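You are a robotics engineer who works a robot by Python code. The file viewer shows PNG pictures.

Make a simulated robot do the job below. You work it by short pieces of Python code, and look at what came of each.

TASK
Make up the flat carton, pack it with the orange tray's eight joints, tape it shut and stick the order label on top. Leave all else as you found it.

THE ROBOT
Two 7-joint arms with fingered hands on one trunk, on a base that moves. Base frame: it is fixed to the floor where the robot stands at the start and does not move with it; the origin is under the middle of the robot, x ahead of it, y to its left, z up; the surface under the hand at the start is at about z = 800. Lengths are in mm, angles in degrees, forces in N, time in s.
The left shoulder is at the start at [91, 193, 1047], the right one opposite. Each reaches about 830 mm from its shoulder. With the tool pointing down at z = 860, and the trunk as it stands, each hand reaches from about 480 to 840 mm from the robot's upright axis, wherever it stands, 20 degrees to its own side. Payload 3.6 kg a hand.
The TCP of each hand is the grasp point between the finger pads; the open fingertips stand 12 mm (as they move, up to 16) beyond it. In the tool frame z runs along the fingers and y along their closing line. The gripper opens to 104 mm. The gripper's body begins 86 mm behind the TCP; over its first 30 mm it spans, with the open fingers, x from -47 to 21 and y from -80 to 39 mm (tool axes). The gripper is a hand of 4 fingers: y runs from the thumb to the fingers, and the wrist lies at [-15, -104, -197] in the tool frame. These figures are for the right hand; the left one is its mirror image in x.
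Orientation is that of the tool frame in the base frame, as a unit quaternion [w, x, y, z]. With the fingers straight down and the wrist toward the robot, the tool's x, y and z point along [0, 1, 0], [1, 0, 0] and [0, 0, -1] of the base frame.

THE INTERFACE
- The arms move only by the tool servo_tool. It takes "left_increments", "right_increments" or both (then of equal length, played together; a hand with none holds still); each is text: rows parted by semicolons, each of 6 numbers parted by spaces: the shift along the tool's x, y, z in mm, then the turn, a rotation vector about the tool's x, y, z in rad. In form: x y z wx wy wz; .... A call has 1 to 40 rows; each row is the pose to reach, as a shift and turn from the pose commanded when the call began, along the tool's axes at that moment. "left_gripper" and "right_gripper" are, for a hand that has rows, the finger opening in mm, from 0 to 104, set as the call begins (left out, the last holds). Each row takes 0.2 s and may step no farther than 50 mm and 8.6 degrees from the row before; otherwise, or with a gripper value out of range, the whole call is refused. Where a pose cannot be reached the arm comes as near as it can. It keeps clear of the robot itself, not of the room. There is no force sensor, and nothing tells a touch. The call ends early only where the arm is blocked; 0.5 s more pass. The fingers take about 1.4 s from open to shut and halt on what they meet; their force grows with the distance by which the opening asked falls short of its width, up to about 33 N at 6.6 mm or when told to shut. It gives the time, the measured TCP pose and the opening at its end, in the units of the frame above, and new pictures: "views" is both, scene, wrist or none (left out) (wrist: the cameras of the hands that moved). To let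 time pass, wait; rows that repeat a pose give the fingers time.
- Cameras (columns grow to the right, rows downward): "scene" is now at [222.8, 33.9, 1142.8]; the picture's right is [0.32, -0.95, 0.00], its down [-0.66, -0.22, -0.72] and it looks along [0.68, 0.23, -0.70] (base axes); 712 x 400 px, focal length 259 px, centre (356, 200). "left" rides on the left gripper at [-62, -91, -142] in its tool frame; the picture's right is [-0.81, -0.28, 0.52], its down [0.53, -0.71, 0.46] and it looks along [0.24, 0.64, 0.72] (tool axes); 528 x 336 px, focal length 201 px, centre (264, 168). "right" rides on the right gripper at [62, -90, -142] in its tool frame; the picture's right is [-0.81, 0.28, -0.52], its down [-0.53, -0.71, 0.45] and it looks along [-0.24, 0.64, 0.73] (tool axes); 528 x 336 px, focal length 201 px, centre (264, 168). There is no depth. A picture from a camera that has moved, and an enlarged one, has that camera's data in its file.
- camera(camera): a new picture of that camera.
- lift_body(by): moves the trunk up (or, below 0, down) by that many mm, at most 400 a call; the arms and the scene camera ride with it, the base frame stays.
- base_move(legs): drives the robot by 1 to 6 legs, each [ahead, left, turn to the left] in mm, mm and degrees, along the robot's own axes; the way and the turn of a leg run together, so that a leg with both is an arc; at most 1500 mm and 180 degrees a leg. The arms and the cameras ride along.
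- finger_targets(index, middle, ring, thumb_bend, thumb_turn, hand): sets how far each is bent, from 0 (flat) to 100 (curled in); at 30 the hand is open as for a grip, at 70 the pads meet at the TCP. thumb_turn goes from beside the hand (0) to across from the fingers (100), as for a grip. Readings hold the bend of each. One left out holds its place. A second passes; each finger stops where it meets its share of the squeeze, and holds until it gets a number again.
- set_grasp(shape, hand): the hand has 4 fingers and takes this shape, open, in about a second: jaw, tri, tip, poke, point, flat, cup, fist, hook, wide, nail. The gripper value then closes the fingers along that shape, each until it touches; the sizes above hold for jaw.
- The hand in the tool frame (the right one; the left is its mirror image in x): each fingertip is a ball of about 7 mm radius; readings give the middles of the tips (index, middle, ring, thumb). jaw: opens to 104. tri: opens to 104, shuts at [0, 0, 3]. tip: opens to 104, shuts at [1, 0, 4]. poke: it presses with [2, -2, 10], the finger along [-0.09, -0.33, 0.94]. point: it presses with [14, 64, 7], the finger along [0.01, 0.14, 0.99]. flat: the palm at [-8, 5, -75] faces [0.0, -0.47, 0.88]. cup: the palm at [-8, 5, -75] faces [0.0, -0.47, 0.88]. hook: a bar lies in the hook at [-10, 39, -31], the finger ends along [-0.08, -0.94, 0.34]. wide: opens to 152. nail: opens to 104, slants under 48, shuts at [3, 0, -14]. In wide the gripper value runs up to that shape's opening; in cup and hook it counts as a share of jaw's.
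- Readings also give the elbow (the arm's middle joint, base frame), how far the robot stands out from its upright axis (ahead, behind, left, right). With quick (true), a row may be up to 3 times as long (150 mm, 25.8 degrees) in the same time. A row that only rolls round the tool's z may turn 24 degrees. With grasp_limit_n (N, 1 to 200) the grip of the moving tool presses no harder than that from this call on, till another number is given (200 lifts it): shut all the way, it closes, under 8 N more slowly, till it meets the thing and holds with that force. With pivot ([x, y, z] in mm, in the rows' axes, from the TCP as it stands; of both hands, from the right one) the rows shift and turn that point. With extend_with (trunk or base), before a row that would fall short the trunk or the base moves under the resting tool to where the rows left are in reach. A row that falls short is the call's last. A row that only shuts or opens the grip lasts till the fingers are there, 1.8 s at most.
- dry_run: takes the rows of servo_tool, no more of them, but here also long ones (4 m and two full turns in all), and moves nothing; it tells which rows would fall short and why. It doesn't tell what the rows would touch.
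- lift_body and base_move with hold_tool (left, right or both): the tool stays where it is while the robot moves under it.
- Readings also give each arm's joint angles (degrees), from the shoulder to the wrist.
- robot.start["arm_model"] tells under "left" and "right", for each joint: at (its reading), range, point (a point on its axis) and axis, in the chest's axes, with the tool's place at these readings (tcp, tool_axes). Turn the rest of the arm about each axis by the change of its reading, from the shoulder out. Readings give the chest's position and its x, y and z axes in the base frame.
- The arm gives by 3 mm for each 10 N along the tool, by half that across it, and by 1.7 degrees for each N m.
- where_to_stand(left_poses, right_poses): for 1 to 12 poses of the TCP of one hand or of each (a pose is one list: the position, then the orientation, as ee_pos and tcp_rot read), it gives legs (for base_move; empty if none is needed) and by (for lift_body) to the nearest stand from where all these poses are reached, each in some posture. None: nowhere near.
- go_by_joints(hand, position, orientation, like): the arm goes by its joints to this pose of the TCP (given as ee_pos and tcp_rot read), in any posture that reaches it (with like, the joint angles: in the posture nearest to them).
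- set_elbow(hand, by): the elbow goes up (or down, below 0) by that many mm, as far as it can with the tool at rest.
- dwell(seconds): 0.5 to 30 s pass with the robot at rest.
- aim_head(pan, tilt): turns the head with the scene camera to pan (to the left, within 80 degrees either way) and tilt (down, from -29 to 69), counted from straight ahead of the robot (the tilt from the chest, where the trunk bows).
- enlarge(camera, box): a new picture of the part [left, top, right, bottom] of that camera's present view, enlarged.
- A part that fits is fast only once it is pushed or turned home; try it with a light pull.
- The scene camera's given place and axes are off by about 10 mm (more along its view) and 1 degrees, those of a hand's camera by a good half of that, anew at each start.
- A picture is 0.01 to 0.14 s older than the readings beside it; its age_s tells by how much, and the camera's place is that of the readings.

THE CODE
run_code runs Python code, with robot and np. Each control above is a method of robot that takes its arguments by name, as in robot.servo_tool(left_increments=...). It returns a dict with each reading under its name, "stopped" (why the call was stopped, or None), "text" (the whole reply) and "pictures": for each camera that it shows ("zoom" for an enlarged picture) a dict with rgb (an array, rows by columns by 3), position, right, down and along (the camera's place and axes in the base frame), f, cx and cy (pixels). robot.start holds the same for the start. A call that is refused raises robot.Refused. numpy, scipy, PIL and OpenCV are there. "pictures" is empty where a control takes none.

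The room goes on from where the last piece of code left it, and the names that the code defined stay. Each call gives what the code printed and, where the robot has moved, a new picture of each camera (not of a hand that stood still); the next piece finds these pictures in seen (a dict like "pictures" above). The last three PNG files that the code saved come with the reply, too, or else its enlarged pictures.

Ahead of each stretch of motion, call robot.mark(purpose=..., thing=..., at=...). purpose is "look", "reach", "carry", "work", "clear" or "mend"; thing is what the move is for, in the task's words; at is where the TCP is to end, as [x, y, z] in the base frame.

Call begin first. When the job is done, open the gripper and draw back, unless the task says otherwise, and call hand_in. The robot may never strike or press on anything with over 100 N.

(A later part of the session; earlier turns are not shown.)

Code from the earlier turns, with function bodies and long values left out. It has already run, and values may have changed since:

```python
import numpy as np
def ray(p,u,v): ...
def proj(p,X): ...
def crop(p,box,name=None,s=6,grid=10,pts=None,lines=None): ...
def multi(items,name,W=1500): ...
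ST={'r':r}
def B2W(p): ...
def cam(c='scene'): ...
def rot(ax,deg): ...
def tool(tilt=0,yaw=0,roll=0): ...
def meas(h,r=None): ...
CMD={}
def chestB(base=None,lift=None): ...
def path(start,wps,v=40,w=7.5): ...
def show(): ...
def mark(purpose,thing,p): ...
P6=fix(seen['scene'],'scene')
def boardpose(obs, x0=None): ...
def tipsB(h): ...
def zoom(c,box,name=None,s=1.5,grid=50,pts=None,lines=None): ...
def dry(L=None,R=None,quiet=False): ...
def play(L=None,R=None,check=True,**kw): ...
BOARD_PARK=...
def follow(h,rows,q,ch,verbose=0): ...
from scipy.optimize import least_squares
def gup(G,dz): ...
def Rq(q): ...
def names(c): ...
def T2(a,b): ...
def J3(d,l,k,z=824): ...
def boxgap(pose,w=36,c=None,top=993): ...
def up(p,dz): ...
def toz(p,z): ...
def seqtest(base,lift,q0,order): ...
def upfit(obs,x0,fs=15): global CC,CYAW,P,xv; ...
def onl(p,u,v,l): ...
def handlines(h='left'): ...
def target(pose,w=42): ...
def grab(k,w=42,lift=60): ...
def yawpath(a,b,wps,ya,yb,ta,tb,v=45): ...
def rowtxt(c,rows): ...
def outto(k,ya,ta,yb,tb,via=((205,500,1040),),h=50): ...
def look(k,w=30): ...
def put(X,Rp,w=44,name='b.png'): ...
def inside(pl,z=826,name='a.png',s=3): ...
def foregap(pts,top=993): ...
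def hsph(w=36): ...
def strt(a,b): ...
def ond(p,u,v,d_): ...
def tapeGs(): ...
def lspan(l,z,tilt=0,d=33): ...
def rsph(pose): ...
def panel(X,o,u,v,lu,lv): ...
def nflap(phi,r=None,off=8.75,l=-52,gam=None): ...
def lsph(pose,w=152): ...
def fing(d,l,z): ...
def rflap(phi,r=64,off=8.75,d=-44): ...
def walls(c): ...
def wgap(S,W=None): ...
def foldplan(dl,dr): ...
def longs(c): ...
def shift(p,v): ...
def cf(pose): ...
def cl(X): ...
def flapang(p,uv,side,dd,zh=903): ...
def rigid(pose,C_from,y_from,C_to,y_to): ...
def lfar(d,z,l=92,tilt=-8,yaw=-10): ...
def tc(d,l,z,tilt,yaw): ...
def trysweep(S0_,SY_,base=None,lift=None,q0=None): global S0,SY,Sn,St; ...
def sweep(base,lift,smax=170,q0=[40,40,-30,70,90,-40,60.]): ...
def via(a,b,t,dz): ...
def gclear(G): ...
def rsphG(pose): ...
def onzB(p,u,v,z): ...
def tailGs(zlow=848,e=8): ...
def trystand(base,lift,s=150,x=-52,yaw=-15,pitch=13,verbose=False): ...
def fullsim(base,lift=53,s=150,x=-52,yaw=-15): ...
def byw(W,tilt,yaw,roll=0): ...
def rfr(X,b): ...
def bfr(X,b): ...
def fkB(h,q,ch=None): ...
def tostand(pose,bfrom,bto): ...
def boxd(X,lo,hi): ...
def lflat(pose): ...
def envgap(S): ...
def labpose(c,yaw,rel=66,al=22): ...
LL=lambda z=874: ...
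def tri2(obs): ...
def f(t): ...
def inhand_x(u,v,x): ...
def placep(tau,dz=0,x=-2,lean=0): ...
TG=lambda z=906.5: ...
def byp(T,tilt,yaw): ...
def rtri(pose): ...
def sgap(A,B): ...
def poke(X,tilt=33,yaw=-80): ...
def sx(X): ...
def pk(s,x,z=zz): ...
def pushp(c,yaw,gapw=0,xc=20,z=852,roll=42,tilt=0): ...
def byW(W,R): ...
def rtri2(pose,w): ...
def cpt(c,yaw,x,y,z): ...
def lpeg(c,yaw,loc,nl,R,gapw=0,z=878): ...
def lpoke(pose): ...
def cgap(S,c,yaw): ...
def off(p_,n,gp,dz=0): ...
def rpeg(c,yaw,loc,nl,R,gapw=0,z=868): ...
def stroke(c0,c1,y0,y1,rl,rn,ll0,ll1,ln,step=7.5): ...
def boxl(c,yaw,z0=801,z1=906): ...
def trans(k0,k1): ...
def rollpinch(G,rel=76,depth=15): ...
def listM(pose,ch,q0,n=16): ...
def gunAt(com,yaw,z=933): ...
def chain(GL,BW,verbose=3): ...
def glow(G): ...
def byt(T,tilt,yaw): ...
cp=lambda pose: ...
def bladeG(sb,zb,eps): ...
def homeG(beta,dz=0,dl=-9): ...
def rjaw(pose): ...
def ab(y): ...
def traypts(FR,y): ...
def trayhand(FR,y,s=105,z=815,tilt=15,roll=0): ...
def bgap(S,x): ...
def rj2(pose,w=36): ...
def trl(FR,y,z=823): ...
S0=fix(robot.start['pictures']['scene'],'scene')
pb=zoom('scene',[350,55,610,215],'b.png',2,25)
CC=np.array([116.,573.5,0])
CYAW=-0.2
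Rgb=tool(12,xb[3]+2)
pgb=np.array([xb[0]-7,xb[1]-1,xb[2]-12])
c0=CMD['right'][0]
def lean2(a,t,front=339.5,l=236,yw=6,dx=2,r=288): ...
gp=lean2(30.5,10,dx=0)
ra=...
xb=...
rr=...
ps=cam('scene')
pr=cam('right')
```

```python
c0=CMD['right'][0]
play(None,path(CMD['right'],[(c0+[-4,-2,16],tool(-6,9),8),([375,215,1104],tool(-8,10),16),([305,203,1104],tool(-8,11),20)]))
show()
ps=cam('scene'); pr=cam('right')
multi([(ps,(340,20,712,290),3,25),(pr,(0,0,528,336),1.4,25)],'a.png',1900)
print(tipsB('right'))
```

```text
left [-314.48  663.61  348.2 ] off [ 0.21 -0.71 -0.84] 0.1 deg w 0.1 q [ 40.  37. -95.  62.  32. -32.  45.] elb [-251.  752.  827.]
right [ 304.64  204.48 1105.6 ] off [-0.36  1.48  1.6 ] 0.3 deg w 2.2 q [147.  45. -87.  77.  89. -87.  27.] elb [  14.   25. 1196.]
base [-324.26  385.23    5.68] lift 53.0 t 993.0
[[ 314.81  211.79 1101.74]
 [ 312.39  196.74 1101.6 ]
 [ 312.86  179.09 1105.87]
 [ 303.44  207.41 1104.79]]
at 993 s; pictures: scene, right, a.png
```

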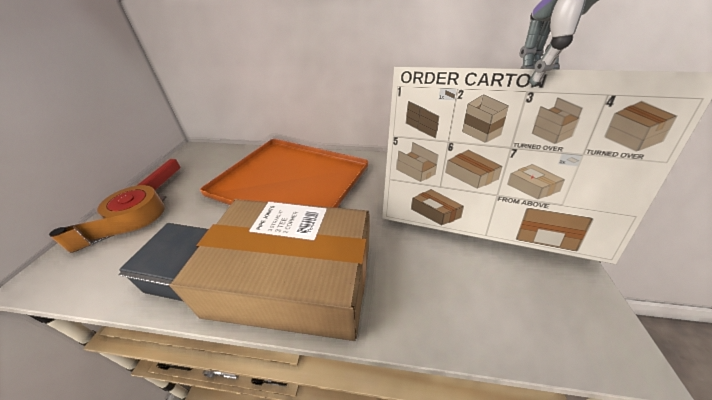

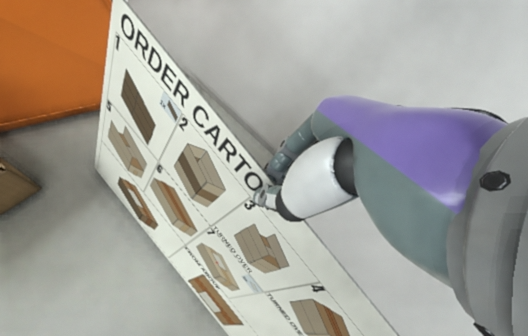

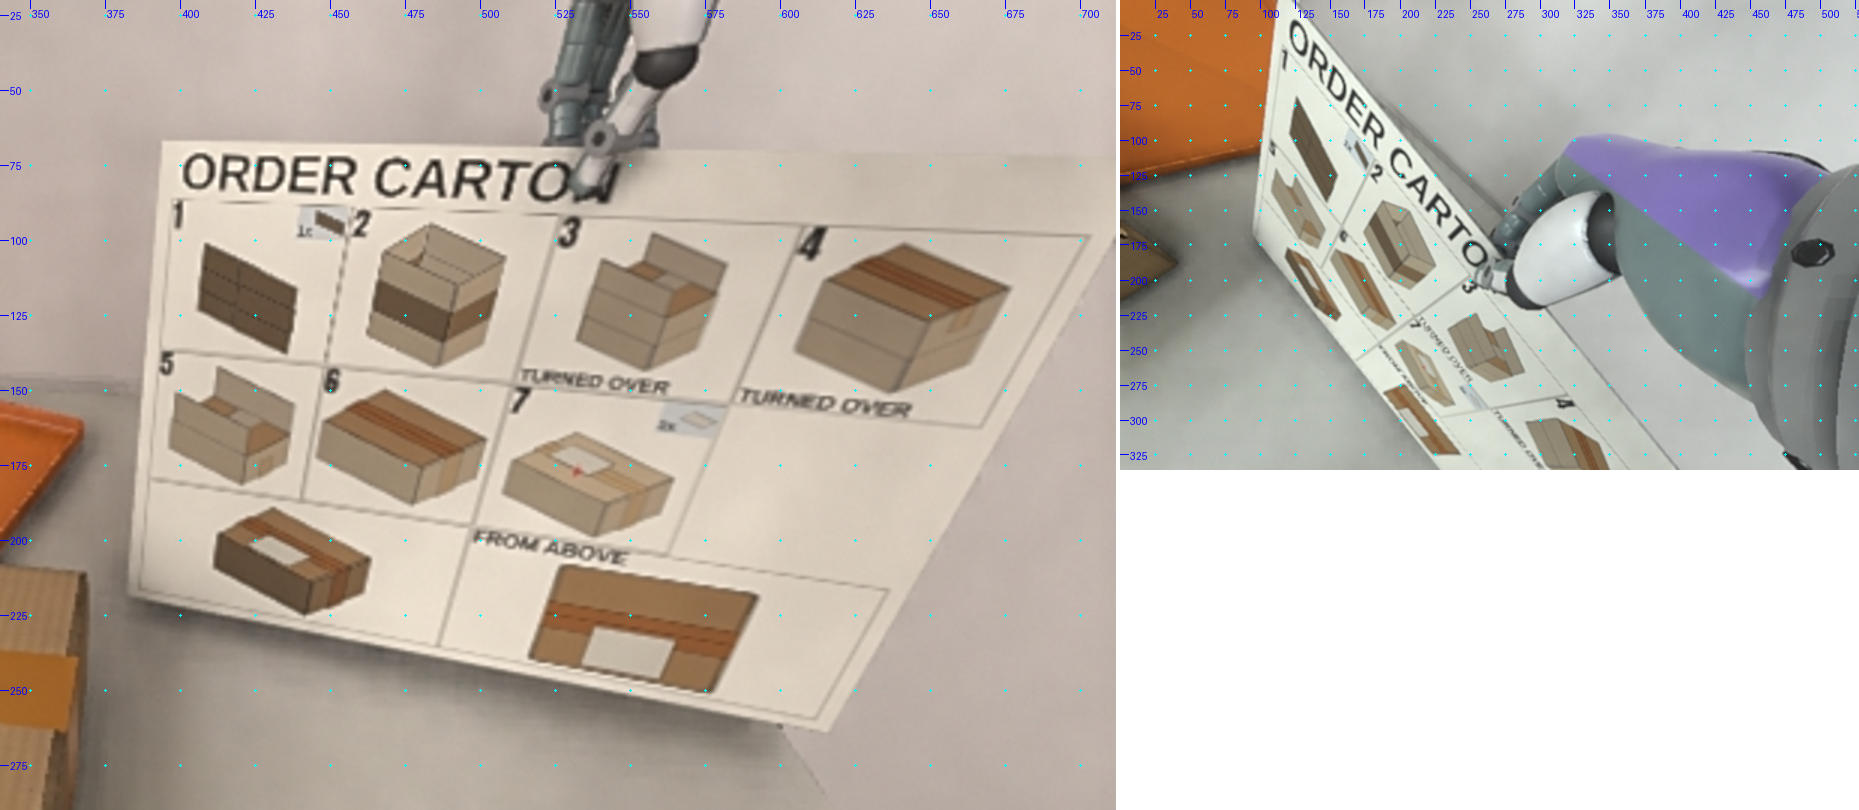

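```python
xb=boardpose([(ps,'TL',340+162/3,20+141/3),(ps,'BL',340+128/3,20+596/3),(ps,'BR',340+829/3,20+731/3),(pr,'BL',95,168)],[310,205,1120,0,12,0])
print(meas('right')[0]-xb[:3])
Rm=rot([0,0,1],xb[3])@rot([1,0,0],xb[5])@rot([0,1,0],xb[4])
ol=[[B2W(xb[:3]+Rm@v) for v in ([0,212,0],[0,-212,0],[0,-212,-300],[0,212,-300],[0,212,0])]]
crop(pr,(0,0,528,336),'r.png',2.2,25,None,ol)
crop(S0,(500,40,712,400),'s0.png',3,25)
```

```text
top [ 301.43  208.1  1118.03] yaw,lean,roll [-11.37  11.8   -2.28] res 0.4
{'TL': [343.0, 416.0, 1110.0], 'TR': [260.0, 0.0, 1126.0], 'BL': [281.0, 416.0, 816.0], 'BR': [197.0, 1.0, 833.0]}
[  3.21  -3.61 -12.43]
at 993 s; pictures: r.png, s0.png
```

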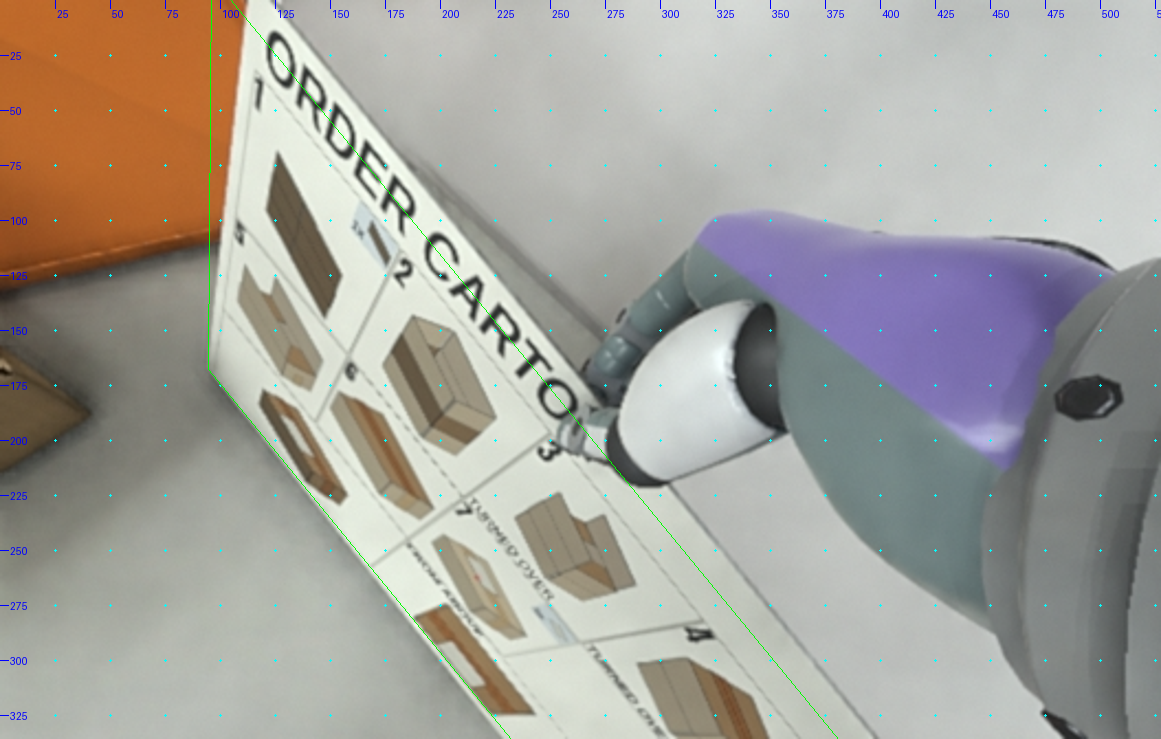

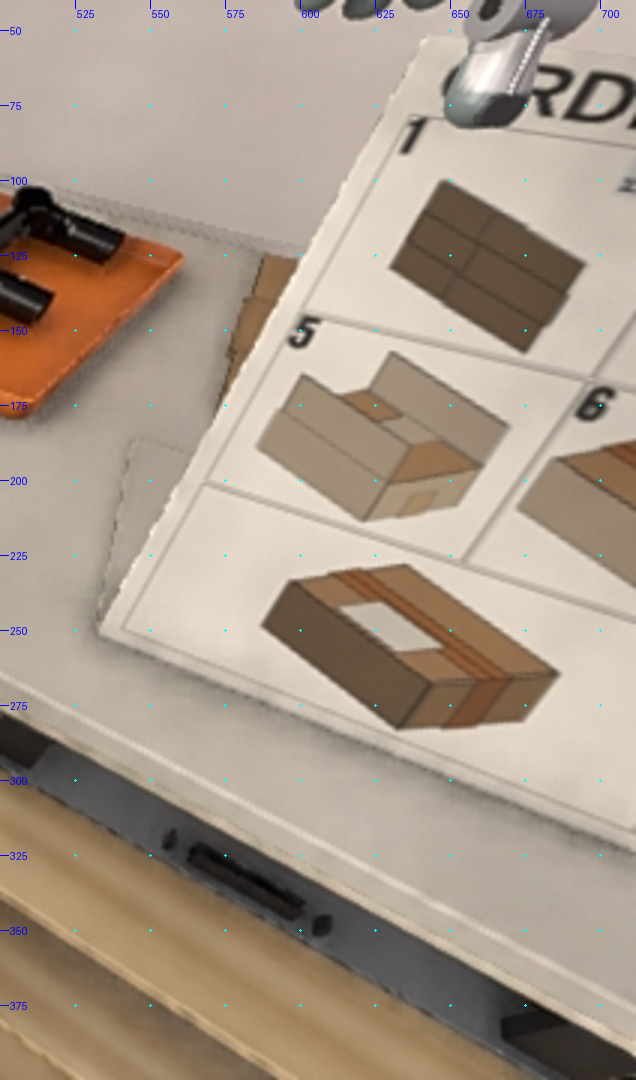

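```python
LOC=dict(TL=[0,212,0],TR=[0,-212,0],BL=[0,212,-300],BR=[0,-212,-300])
def bRm(x): return rot([0,0,1],x[3])@rot([1,0,0],x[5])@rot([0,1,0],x[4])
def bfit(pts,edges,x0):
    def f(x):
        W={c:B2W(x[:3]+bRm(x)@v) for c,v in LOC.items()}; r=[]
        for p_,c,u,v in pts: r+=list(proj(p_,W[c])-[u,v])
        for p_,a,b,u,v in edges:
            o,d=ray(p_,u,v); n=np.cross(W[a]-o,W[b]-o); r.append(p_['f']*(d/np.linalg.norm(d))@n/np.linalg.norm(n))
        return r
    s=least_squares(f,x0); x=s.x; print('top',x[:3],'yaw,lean,roll',x[3:],'res',np.round(s.fun,1)); print({c:(x[:3]+bRm(x)@v).round(0).tolist() for c,v in LOC.items()}); return x
xb=bfit([(ps,'TL',340+162/3,20+141/3),(ps,'BL',340+128/3,20+596/3),(ps,'BR',340+829/3,20+731/3),(pr,'BL',95,168)],[(pr,'TL','TR',125,0),(pr,'TL','TR',397,336),(pr,'TL','BL',112,0),(pr,'BL','BR',228,336),(ps,'TL','TR',700,71.5),(ps,'TR','BR',711,99)],xb)
print(meas('right')[0]-xb[:3])
print('foot rear-left at start',onzB(S0,544.5,186,803),'BL',onzB(S0,532.5,250,803))
```

```text
top [ 315.87  209.44 1116.16] yaw,lean,roll [-11.94  14.83  -2.86] res [-0.4  0.3 -0.6 -0.7  0.8 -0.  -0.6 -1.1 -1.   0.2  1.   0.8 -0.3  0.7]
{'TL': [360.0, 417.0, 1106.0], 'TR': [272.0, 2.0, 1127.0], 'BL': [282.0, 418.0, 816.0], 'BR': [194.0, 4.0, 837.0]}
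[-11.22  -4.95 -10.56]
foot rear-left at start [244.57 476.16 803.  ] BL [ 59.04 457.01 803.  ]
at 993 s; pictures: none, as the robot has not moved
```

```python
rows=path(CMD['right'],[([262,207,1105],tool(-8,19),15),([190,213,1105],tool(-8,23),20),([144,216,1103],tool(-8,23),14)])
play(None,rows)
show()
ps=cam('scene'); pr=cam('right')
multi([(ps,(340,20,712,400),2.6,25),(pr,(0,0,528,336),1.7,25)],'a.png',1900)
print(tipsB('right'))
```

```text
left [-314.61  663.67  348.2 ] off [ 0.08 -0.65 -0.84] 0.1 deg w 0.1 q [ 39.  37. -95.  61.  32. -32.  45.] elb [-251.  752.  827.]
right [ 144.38  215.66 1101.8 ] off [ 0.38 -0.34 -1.2 ] 0.1 deg w 2.3 q [152.  63. -82. 115. 100. -92.  37.] elb [ -53.  -48. 1181.]
base [-324.26  385.23    5.68] lift 53.0 t 995.6
[[ 152.83  224.87 1097.87]
 [ 153.55  209.65 1097.81]
 [ 158.23  192.52 1102.7 ]
 [ 142.32  216.85 1100.89]]
at 996 s; pictures: scene, right, a.png
```

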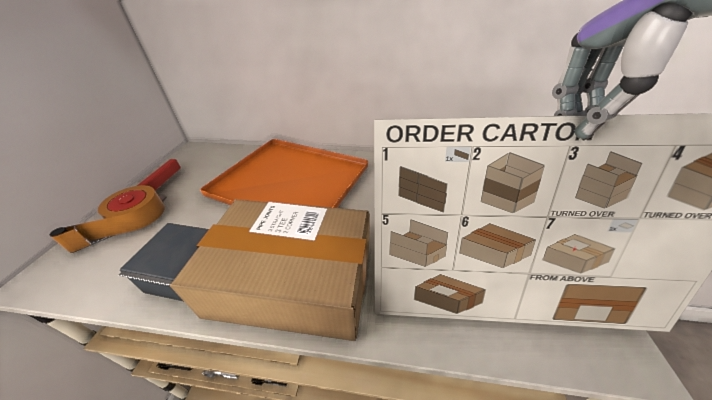

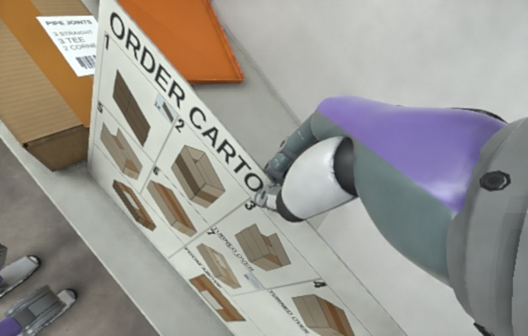

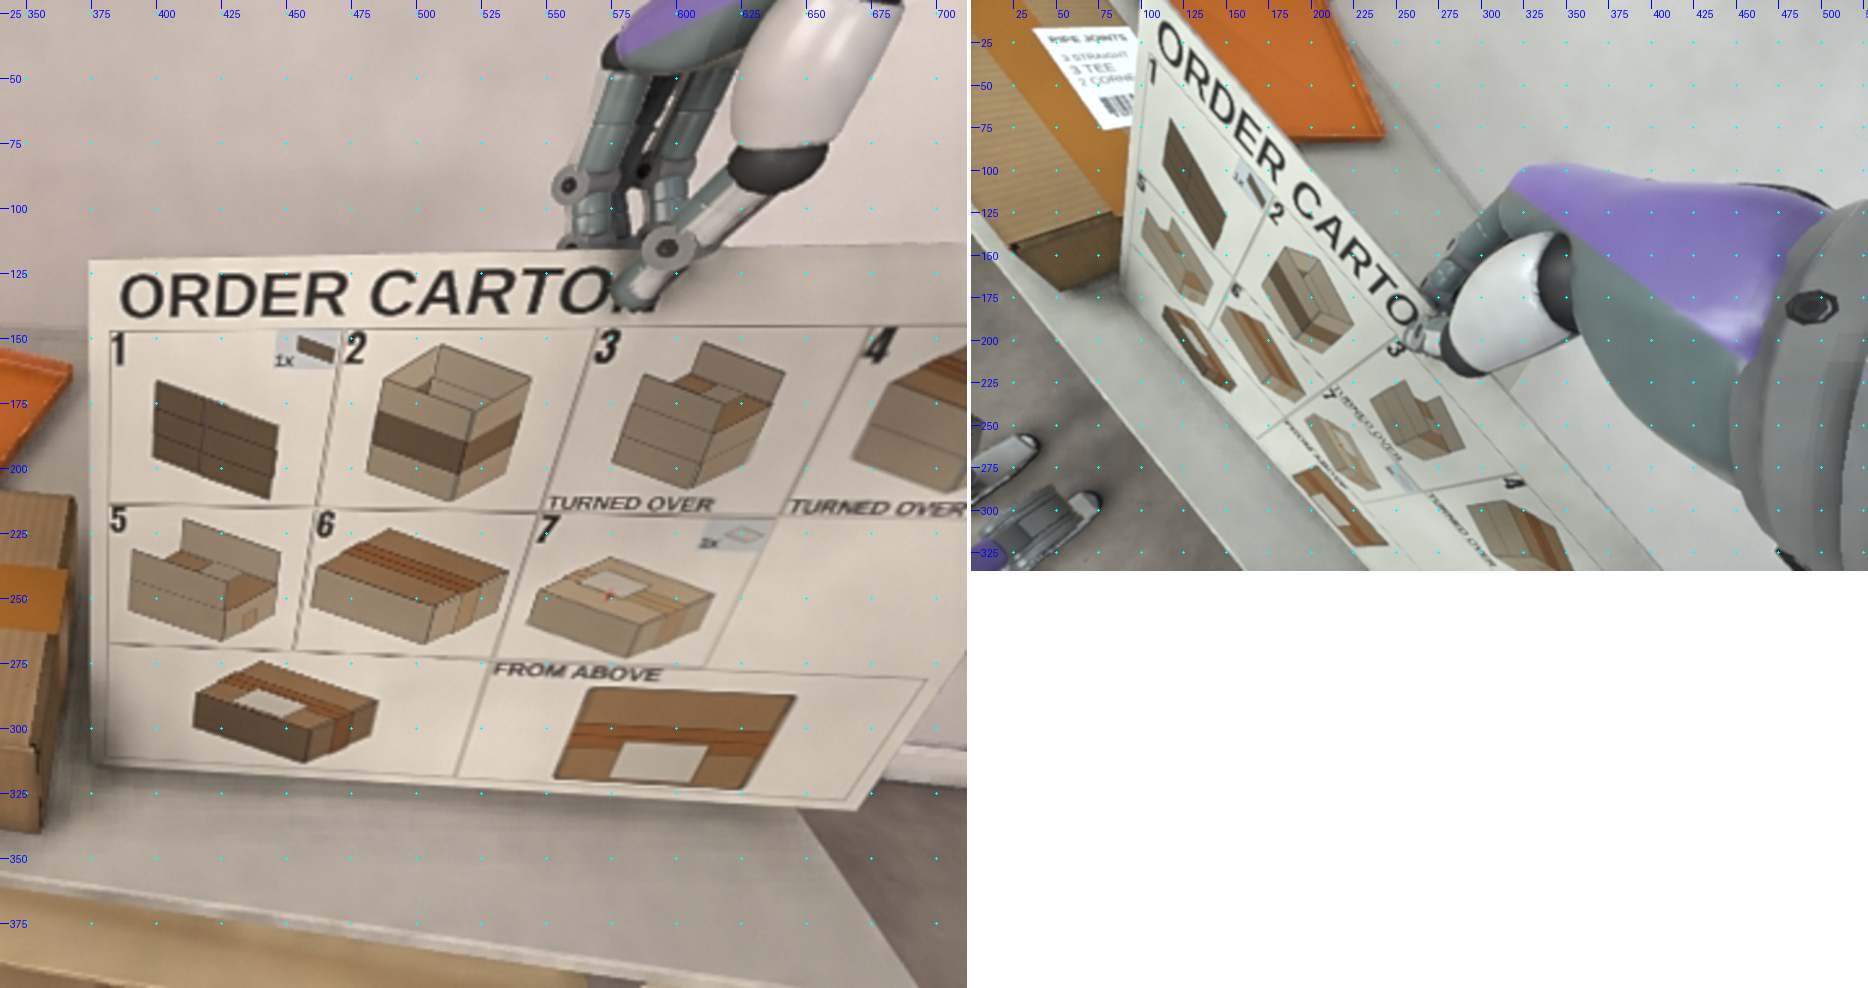

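```python
sx=lambda u,v:(340+u/2.6,20+v/2.6); rx=lambda u,v:((u-971)/1.7,v/1.7)
xb=bfit([(ps,'TL',*sx(88,260)),(ps,'BL',*sx(91,766)),(ps,'BR',*sx(857,811)),(pr,'BL',*rx(1119,286))],[(pr,'TL','TR',*rx(1162,0)),(pr,'TL','TR',*rx(1662,569)),(pr,'TL','BL',*rx(1141,0)),(ps,'TL','TR',*sx(960,242)),(ps,'TR','BR',*sx(964,655))],[152,224,1112,0,14,-3])
print(meas('right')[0]-xb[:3]); print('carton',onzB(pr,*rx(1060,290),801),onzB(pr,*rx(1010,248),905),onzB(ps,*sx(40,832),801),onzB(ps,*sx(75,496),905))
```

```text
top [ 152.61  222.07 1113.43] yaw,lean,roll [ 2.63 15.57 -2.25] res [-0.5 -0.2 -1.  -1.   0.2 -1.1 -0.7  2.3  0.4 -1.1  0.6 -0.3 -0. ]
{'TL': [143.0, 434.0, 1105.0], 'TR': [162.0, 10.0, 1122.0], 'BL': [63.0, 419.0, 816.0], 'BR': [82.0, -5.0, 833.0]}
[ -8.22  -6.41 -11.63]
carton [ 26.2  448.75 801.  ] [ 26.07 445.54 905.  ] [ 25.38 444.03 801.  ] [207.66 442.1  905.  ]
at 996 s; pictures: none, as the robot has not moved
```

```python
m0=meas('right')[0]; c0=CMD['right'][0]
rows=path(CMD['right'],[([146,227,1096],tool(-8,21),8),([146,228,1088.5],tool(-8,21),5),([146,217,1080],tool(-8,21),6)])
play(None,rows)
ps=cam('scene'); pr=cam('right'); show()
multi([(ps,(340,20,712,400),2.6,25),(pr,(0,0,528,336),1.7,25)],'a.png',1900)
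```

```text
left [-314.61  663.67  348.2 ] off [ 0.08 -0.65 -0.84] 0.1 deg w 0.1 q [ 39.  37. -95.  61.  32. -32.  45.] elb [-251.  752.  827.]
right [ 145.39  217.3  1082.9 ] off [-0.41 -0.59  2.82] 0.1 deg w 2.1 q [150.  64. -83. 117.  97. -90.  40.] elb [ -58.  -50. 1173.]
base [-324.26  385.23    5.68] lift 53.0 t 997.5
at 997 s; pictures: scene, right, a.png
```

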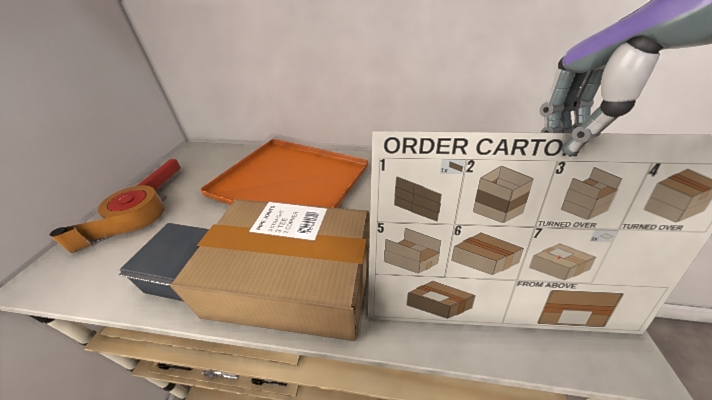

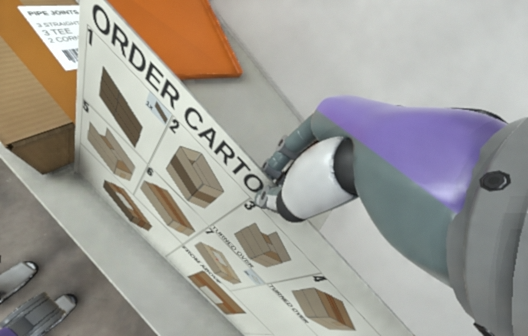

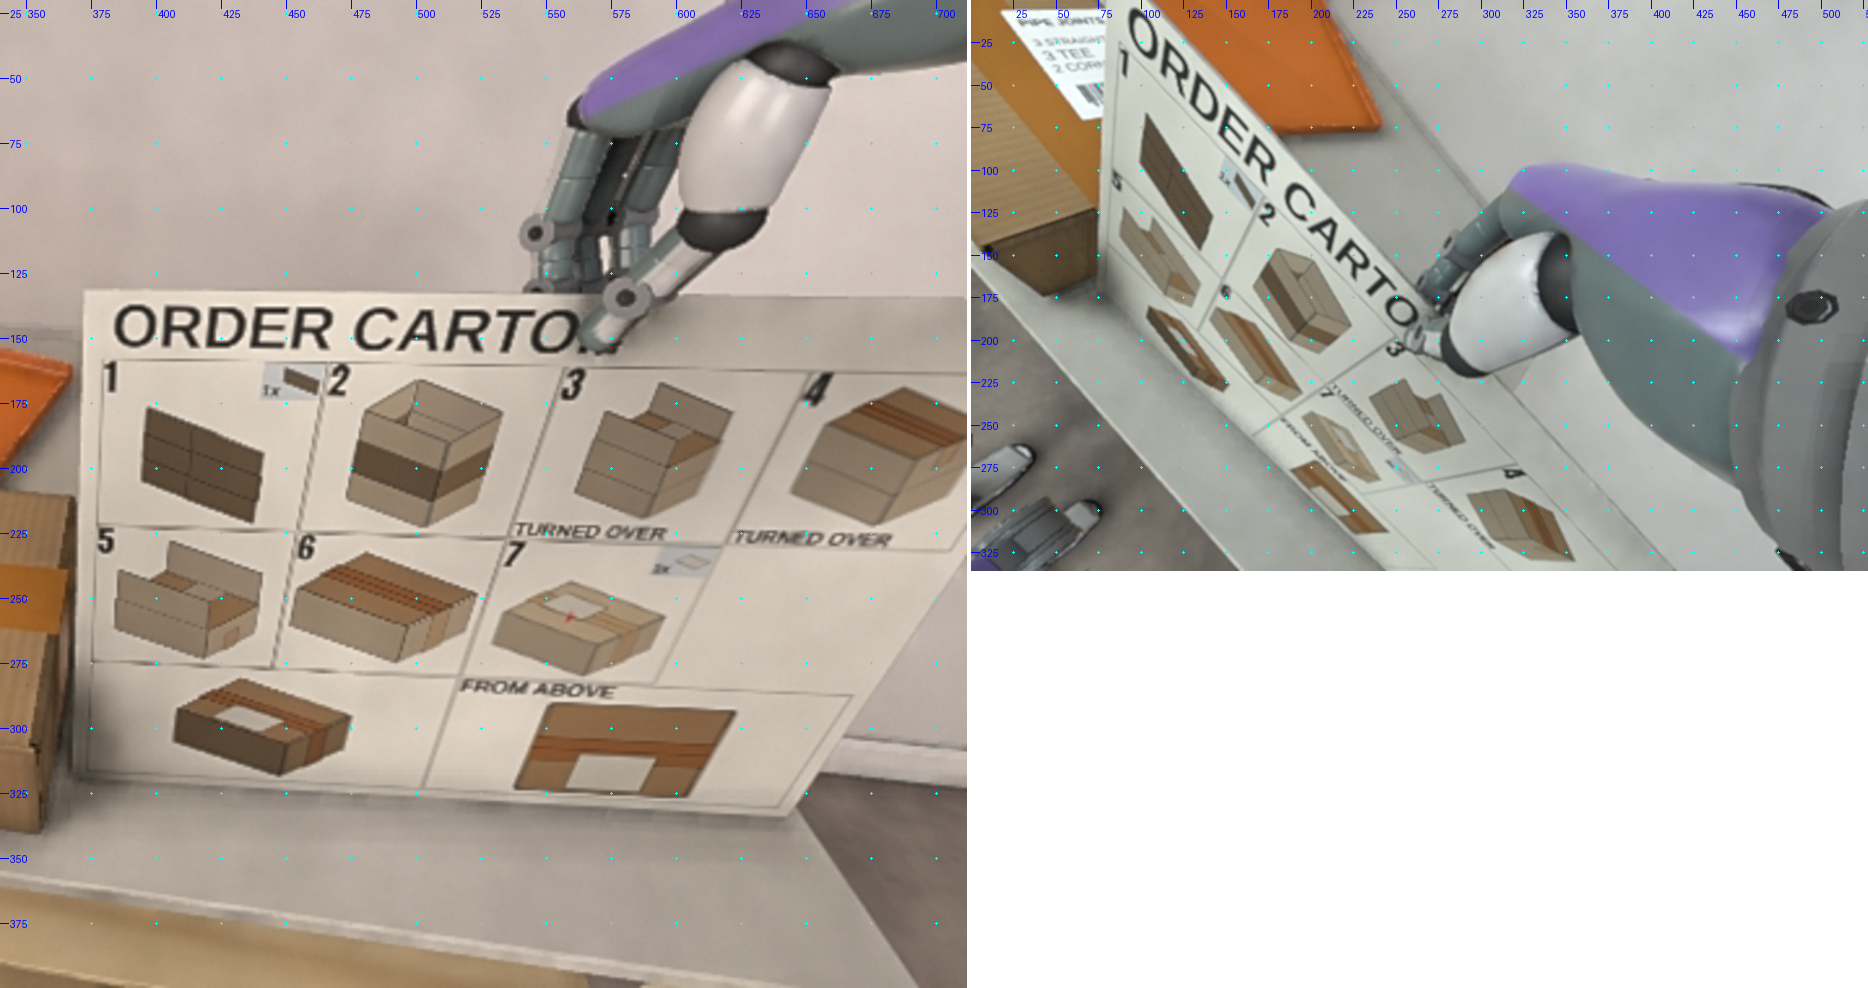

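```python
xb=bfit([(ps,'TL',*sx(83,290)),(ps,'BL',*sx(71,783)),(ps,'BR',*sx(789,816)),(pr,'BL',*rx(1097,292))],[(pr,'TL','TR',*rx(1142,0)),(pr,'TL','TR',*rx(1675,569)),(pr,'TL','BL',*rx(1109,0)),(ps,'TL','TR',*sx(960,297)),(ps,'TR','BR',*sx(964,567))],xb)
print(meas('right')[0]-xb[:3]); print('BL on bench',onzB(ps,*sx(71,783),803),'BR',onzB(ps,*sx(789,816),803))
```

```text
top [ 156.66  223.54 1091.53] yaw,lean,roll [ 4.4  16.11 -0.12] res [ 0.   0.8  0.6 -1.1  0.7 -0.7 -1.1  0.   0.6 -1.   0.  -0.3 -1.2]
{'TL': [140.0, 435.0, 1091.0], 'TR': [173.0, 12.0, 1092.0], 'BL': [57.0, 428.0, 803.0], 'BR': [90.0, 5.0, 804.0]}
[-11.27  -6.24  -8.63]
BL on bench [ 55.45 428.69 803.  ] BR [ 89.01   6.25 803.  ]
at 997 s; pictures: none, as the robot has not moved
```

```python
def lean3(a,t,yw,r=285,dx=-7):
    s=r*np.sin(np.radians(a))+dx; return (np.array([73.5+s*0.997,211.5+s*0.077,803+r*np.cos(np.radians(a))]),tool(t,yw))
print(lean3(16,-8,21)[0])
rr=[CMD['right']]+path(CMD['right'],[lean3(17,-6,17)+(6,),lean3(22,2,12)+(12,),lean3(28.5,9,9)+(11,),lean3(32,11,8)+(6,)])
play(None,rr,gr=14)
ps=cam('scene'); pr=cam('right'); show()
multi([(ps,(340,20,712,400),2.6,25),(pr,(0,0,528,336),1.7,25)],'a.png',1900)
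```

```text
[ 144.84  217.01 1076.96]
left [-314.64  663.76  348.2 ] off [ 0.04 -0.55 -0.84] 0.1 deg w 0.1 q [ 39.  36. -95.  60.  33. -32.  45.] elb [-249.  749.  827.]
right [ 217.05  221.94 1045.5 ] off [-0.04 -0.65  0.81] 0.2 deg w 16.5 q [143.  67. -87. 126.  68. -76.  59.] elb [ -57.  -61. 1152.]
base [-324.26  385.23    5.67] lift 53.0 t 1000.9
at 1001 s; pictures: scene, right, a.png
```

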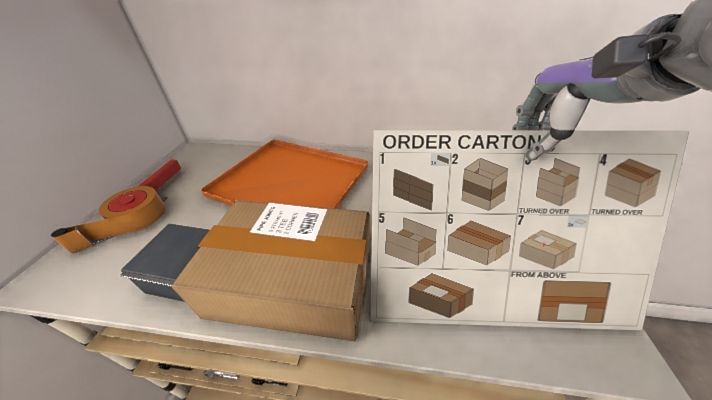

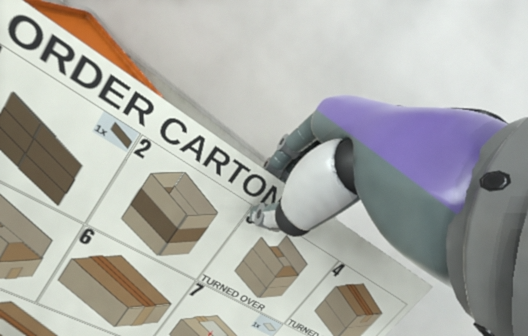

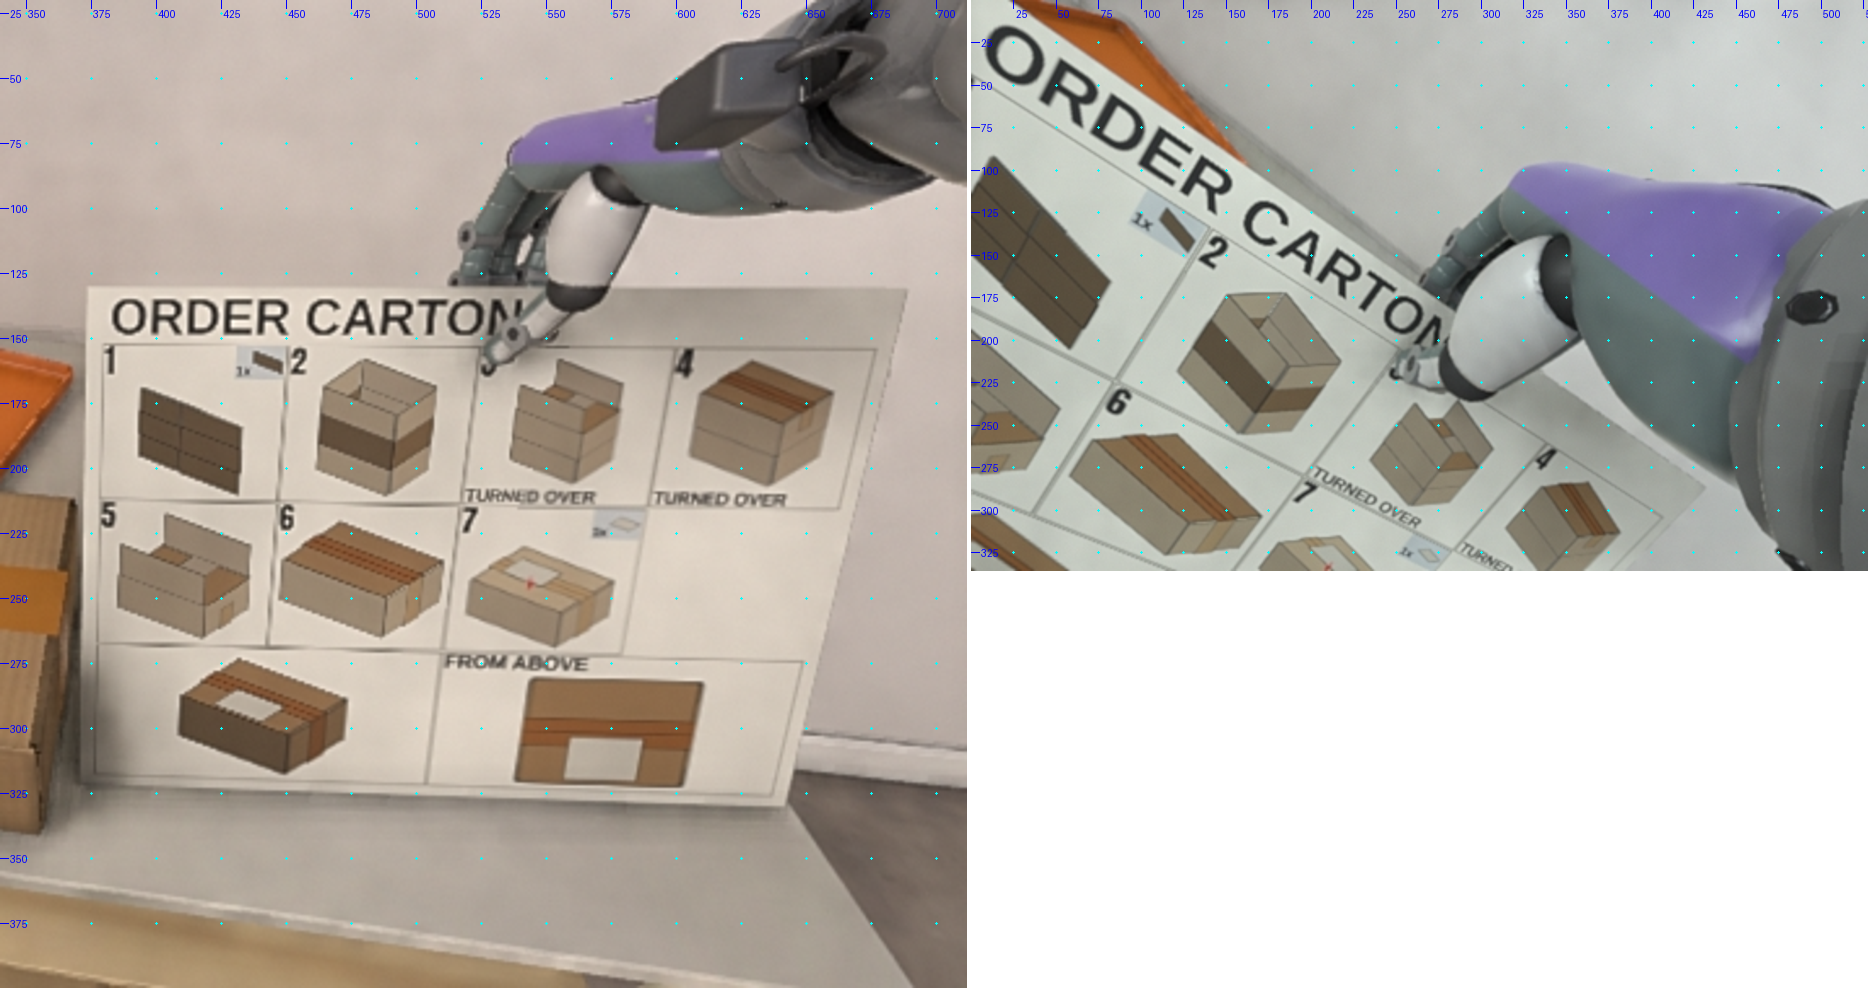

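```python
mark('clear','instruction board',[150,120,1130])
play(None,[CMD['right']]*3,gr=56)
pb=zoom('scene',[360,120,700,340],'b.png',2,25); pr=cam('right'); show()
```

```text
left [-314.61  663.67  348.2 ] off [ 0.08 -0.65 -0.84] 0.1 deg w 0.1 q [ 39.  36. -95.  60.  33. -32.  45.] elb [-249.  749.  827.]
right [ 216.63  221.05 1044.  ] off [-0.47 -1.54 -0.69] 0.2 deg w 55.3 q [142.  67. -87. 126.  68. -76.  59.] elb [ -57.  -60. 1149.]
base [-324.26  385.23    5.68] lift 53.0 t 1003.0
at 1003 s; pictures: scene, right, b.png
```

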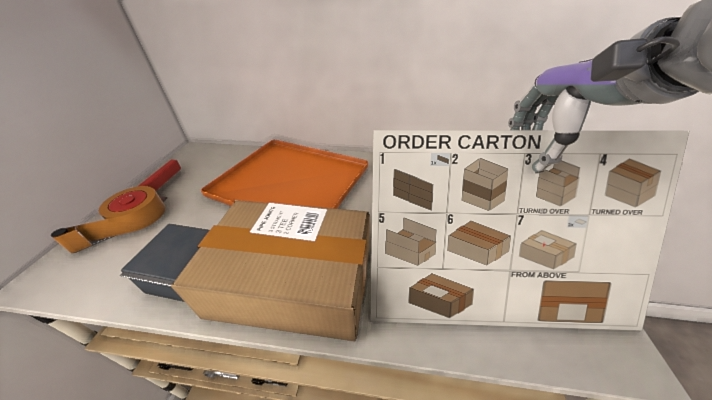

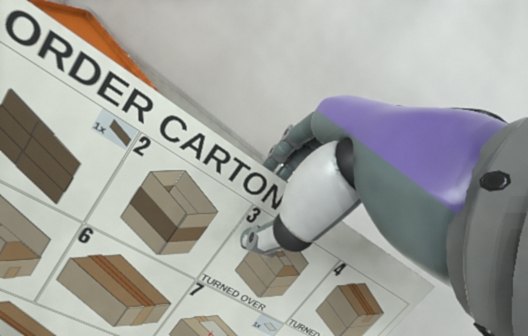

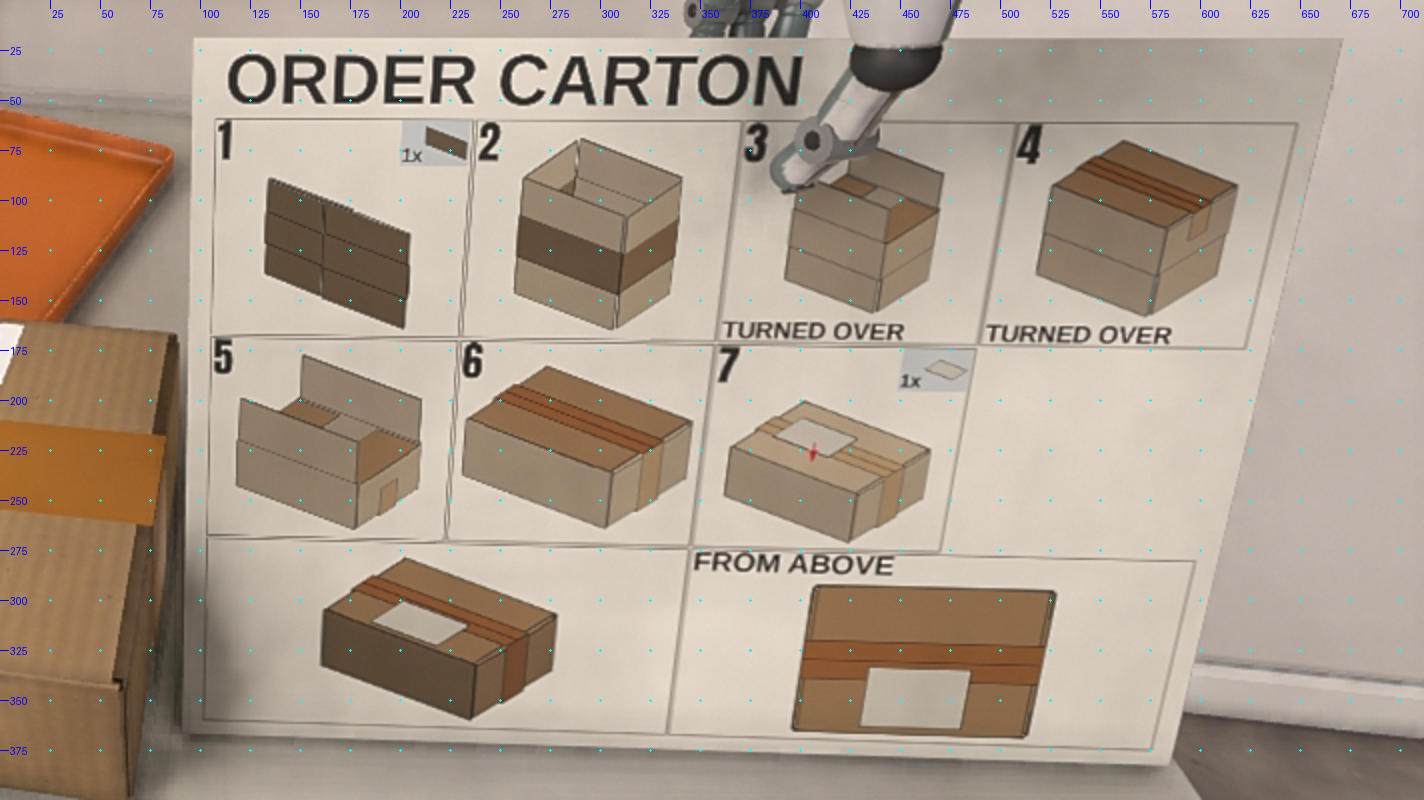

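```python
xb=bfit([(pb,'TL',193/2,38/2),(pb,'TR',1344/2,38/2),(pb,'BL',182/2,733/2),(pb,'BR',1170/2,766/2),(pr,'TR',434,287)],[(pr,'TL','TR',31,0)],[225,226,1063,5,30,0])
x0b=bfit([(P6,'TL',279,133.5),(P6,'TR',542,117.5),(P6,'BL',299.5,312.5),(P6,'BR',532.5,287.5)],[],[229,262,1063,5.7,30,0])
for n,v in dict(top=[0,0,0],sheet=[0,0,-150],front=[0,0,-300]).items():
    dv=(xb[:3]+bRm(xb)@v)-(x0b[:3]+bRm(x0b)@v); print(n,dv.round(0),np.linalg.norm(dv).round(0))
print('on bench',onzB(pb,182/2,733/2,803),onzB(pb,1170/2,766/2,803),'orig',onzB(P6,299.5,312.5,803),onzB(P6,532.5,287.5,803),onzB(S0,532.5,250,803))
print('bench right edge now',onzB(pb,1185/2,772/2,801),onzB(ps,690,398,801))
crop(P6,(250,100,600,350),'p6.png',3.5,25)
```

```text
top [ 225.31  226.46 1064.25] yaw,lean,roll [ 5.48 30.17  0.2 ] res [ 0.1 -0.5 -1.   1.3 -0.7 -0.1  0.9 -1.3  1.4  0.7 -0.6]
{'TL': [205.0, 437.0, 1065.0], 'TR': [246.0, 15.0, 1064.0], 'BL': [55.0, 424.0, 806.0], 'BR': [95.0, 2.0, 804.0]}
top [ 229.3   262.52 1063.04] yaw,lean,roll [ 5.68 30.86  0.18] res [-0.   0.   0.   0.2 -0.1 -0.   0.1 -0.2]
{'TL': [208.0, 473.0, 1064.0], 'TR': [250.0, 52.0, 1062.0], 'BL': [55.0, 459.0, 806.0], 'BR': [97.0, 37.0, 805.0]}
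top [ -4. -36.   1.] 36.0
sheet [ -2. -36.   0.] 36.0
front [ -1. -35.  -1.] 35.0
on bench [ 56.01 423.41 803.  ] [ 94.75   2.29 803.  ] orig [ 56.59 459.6  803.  ] [ 97.72  36.29 803.  ] [ 59.04 457.01 803.  ]
bench right edge now [ 93.9   -4.21 801.  ] [  9.7   -2.44 801.  ]
at 1003 s; pictures: p6.png
```

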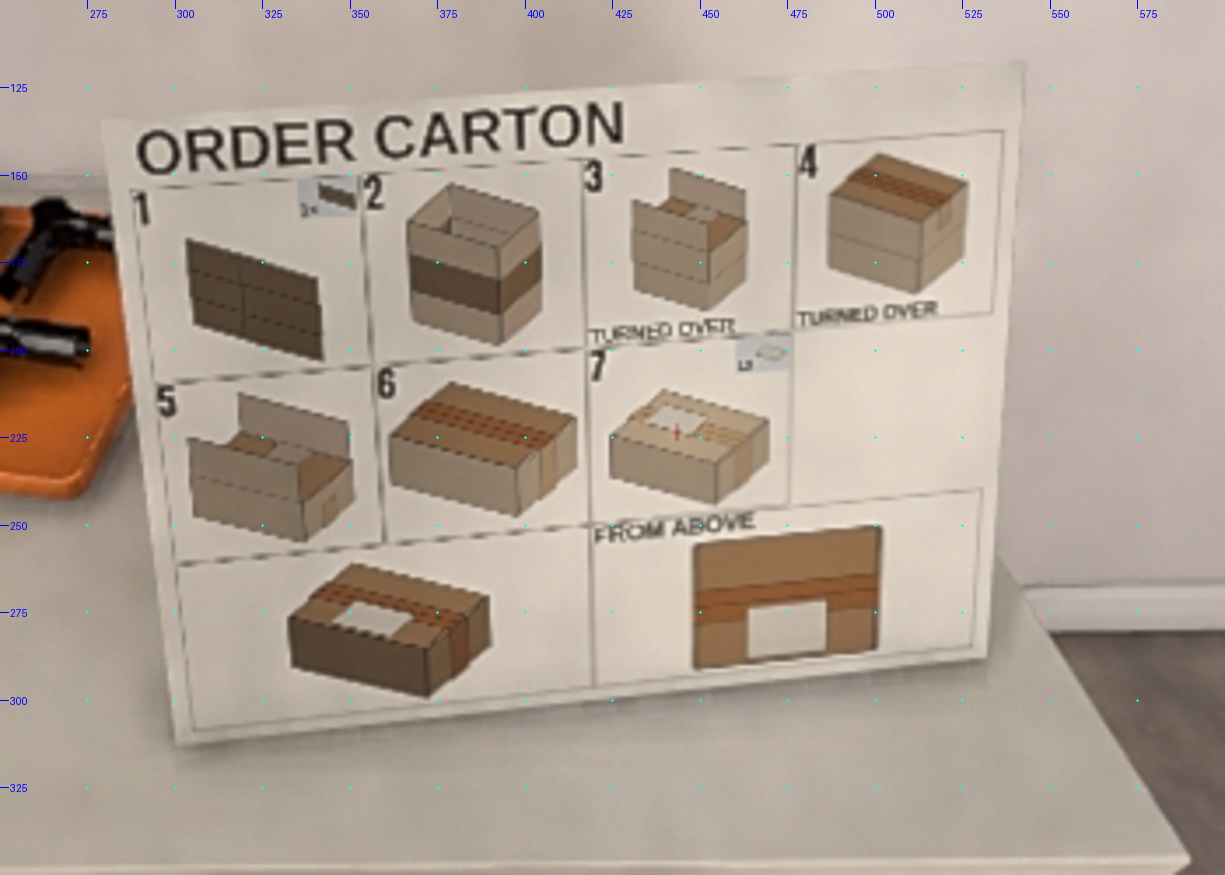

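```python
c0=CMD['right'][0]
fin=np.array([70,-50,1110.])
rows=path(CMD['right'],[(c0+[-2,0,32],None,16),(c0+[-6,-10,72],None,24),([170,110,1135],tool(14,0,0),38),(fin,tool(20,-15,0),38)])
print([bgap(rj2(r,56),xb) for r in rows]); out=follow('right',rows,np.array(ST['r']['right_joint angles']),chestB(),verbose=3)
if dry(None,rows):
    mark('clear','instruction board',fin)
    play(None,rows[:4]); play(None,rows[4:],gr=104)
    show()
    ps=cam('scene'); crop(ps,(0,0,712,400),'s.png',2,50)
    pf=zoom('scene',[150,170,400,350],'f.png',2,50)
    pf2=zoom('scene',[30,130,260,320],'g.png',1.6,50)
```

```text
[13, 14, 19, 34, 51, 54, 61, 73, 79, 89, 101, 115, 133, 155]
   0 [ 216.  223. 1055.] err 0 0 q [142.  66. -84. 125.  69. -78.  58.] elb [ -53.  -56. 1149.] wr [  79.  188. 1229.]
   3 [ 213.  218. 1097.] err 0 0 q [142.  64. -76. 121.  74. -84.  54.] elb [ -48.  -51. 1155.] wr [  76.  183. 1270.]
   6 [ 184.  144. 1129.] err 0 0 q [142.  75. -68. 123.  78. -89.  49.] elb [ -96.  -81. 1142.] wr [  38.  122. 1298.]
   9 [ 137.   57. 1127.] err 0 0 q [137.  92. -60. 128.  79. -88.  43.] elb [-182. -108. 1114.] wr [ -19.   56. 1288.]
   12 [  87.  -23. 1114.] err 0 0 q [132. 112. -56. 131.  82. -79.  37.] elb [-286. -105. 1097.] wr [ -76.   -2. 1267.]
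   13 [  70.  -50. 1110.] err 0 0 q [132. 118. -57. 130.  82. -76.  34.] elb [-318.  -97. 1093.] wr [ -94.  -22. 1260.]
every row is in reach
left [-314.67  663.54  348.2 ] off [ 0.02 -0.77 -0.84] 0.0 deg w 0.1 q [ 39.  36. -95.  60.  33. -32.  45.] elb [-250.  750.  828.]
right [  70.23  -50.71 1110.5 ] off [ 0.23 -0.71  0.5 ] 0.5 deg w 97.0 q [150. 114. -69. 130.  79. -84.  32.] elb [-289.  -98. 1061.]
base [-324.26  385.23    5.68] lift 53.0 t 1006.7
at 1008 s; pictures: scene, right, s.png, f.png, g.png
```

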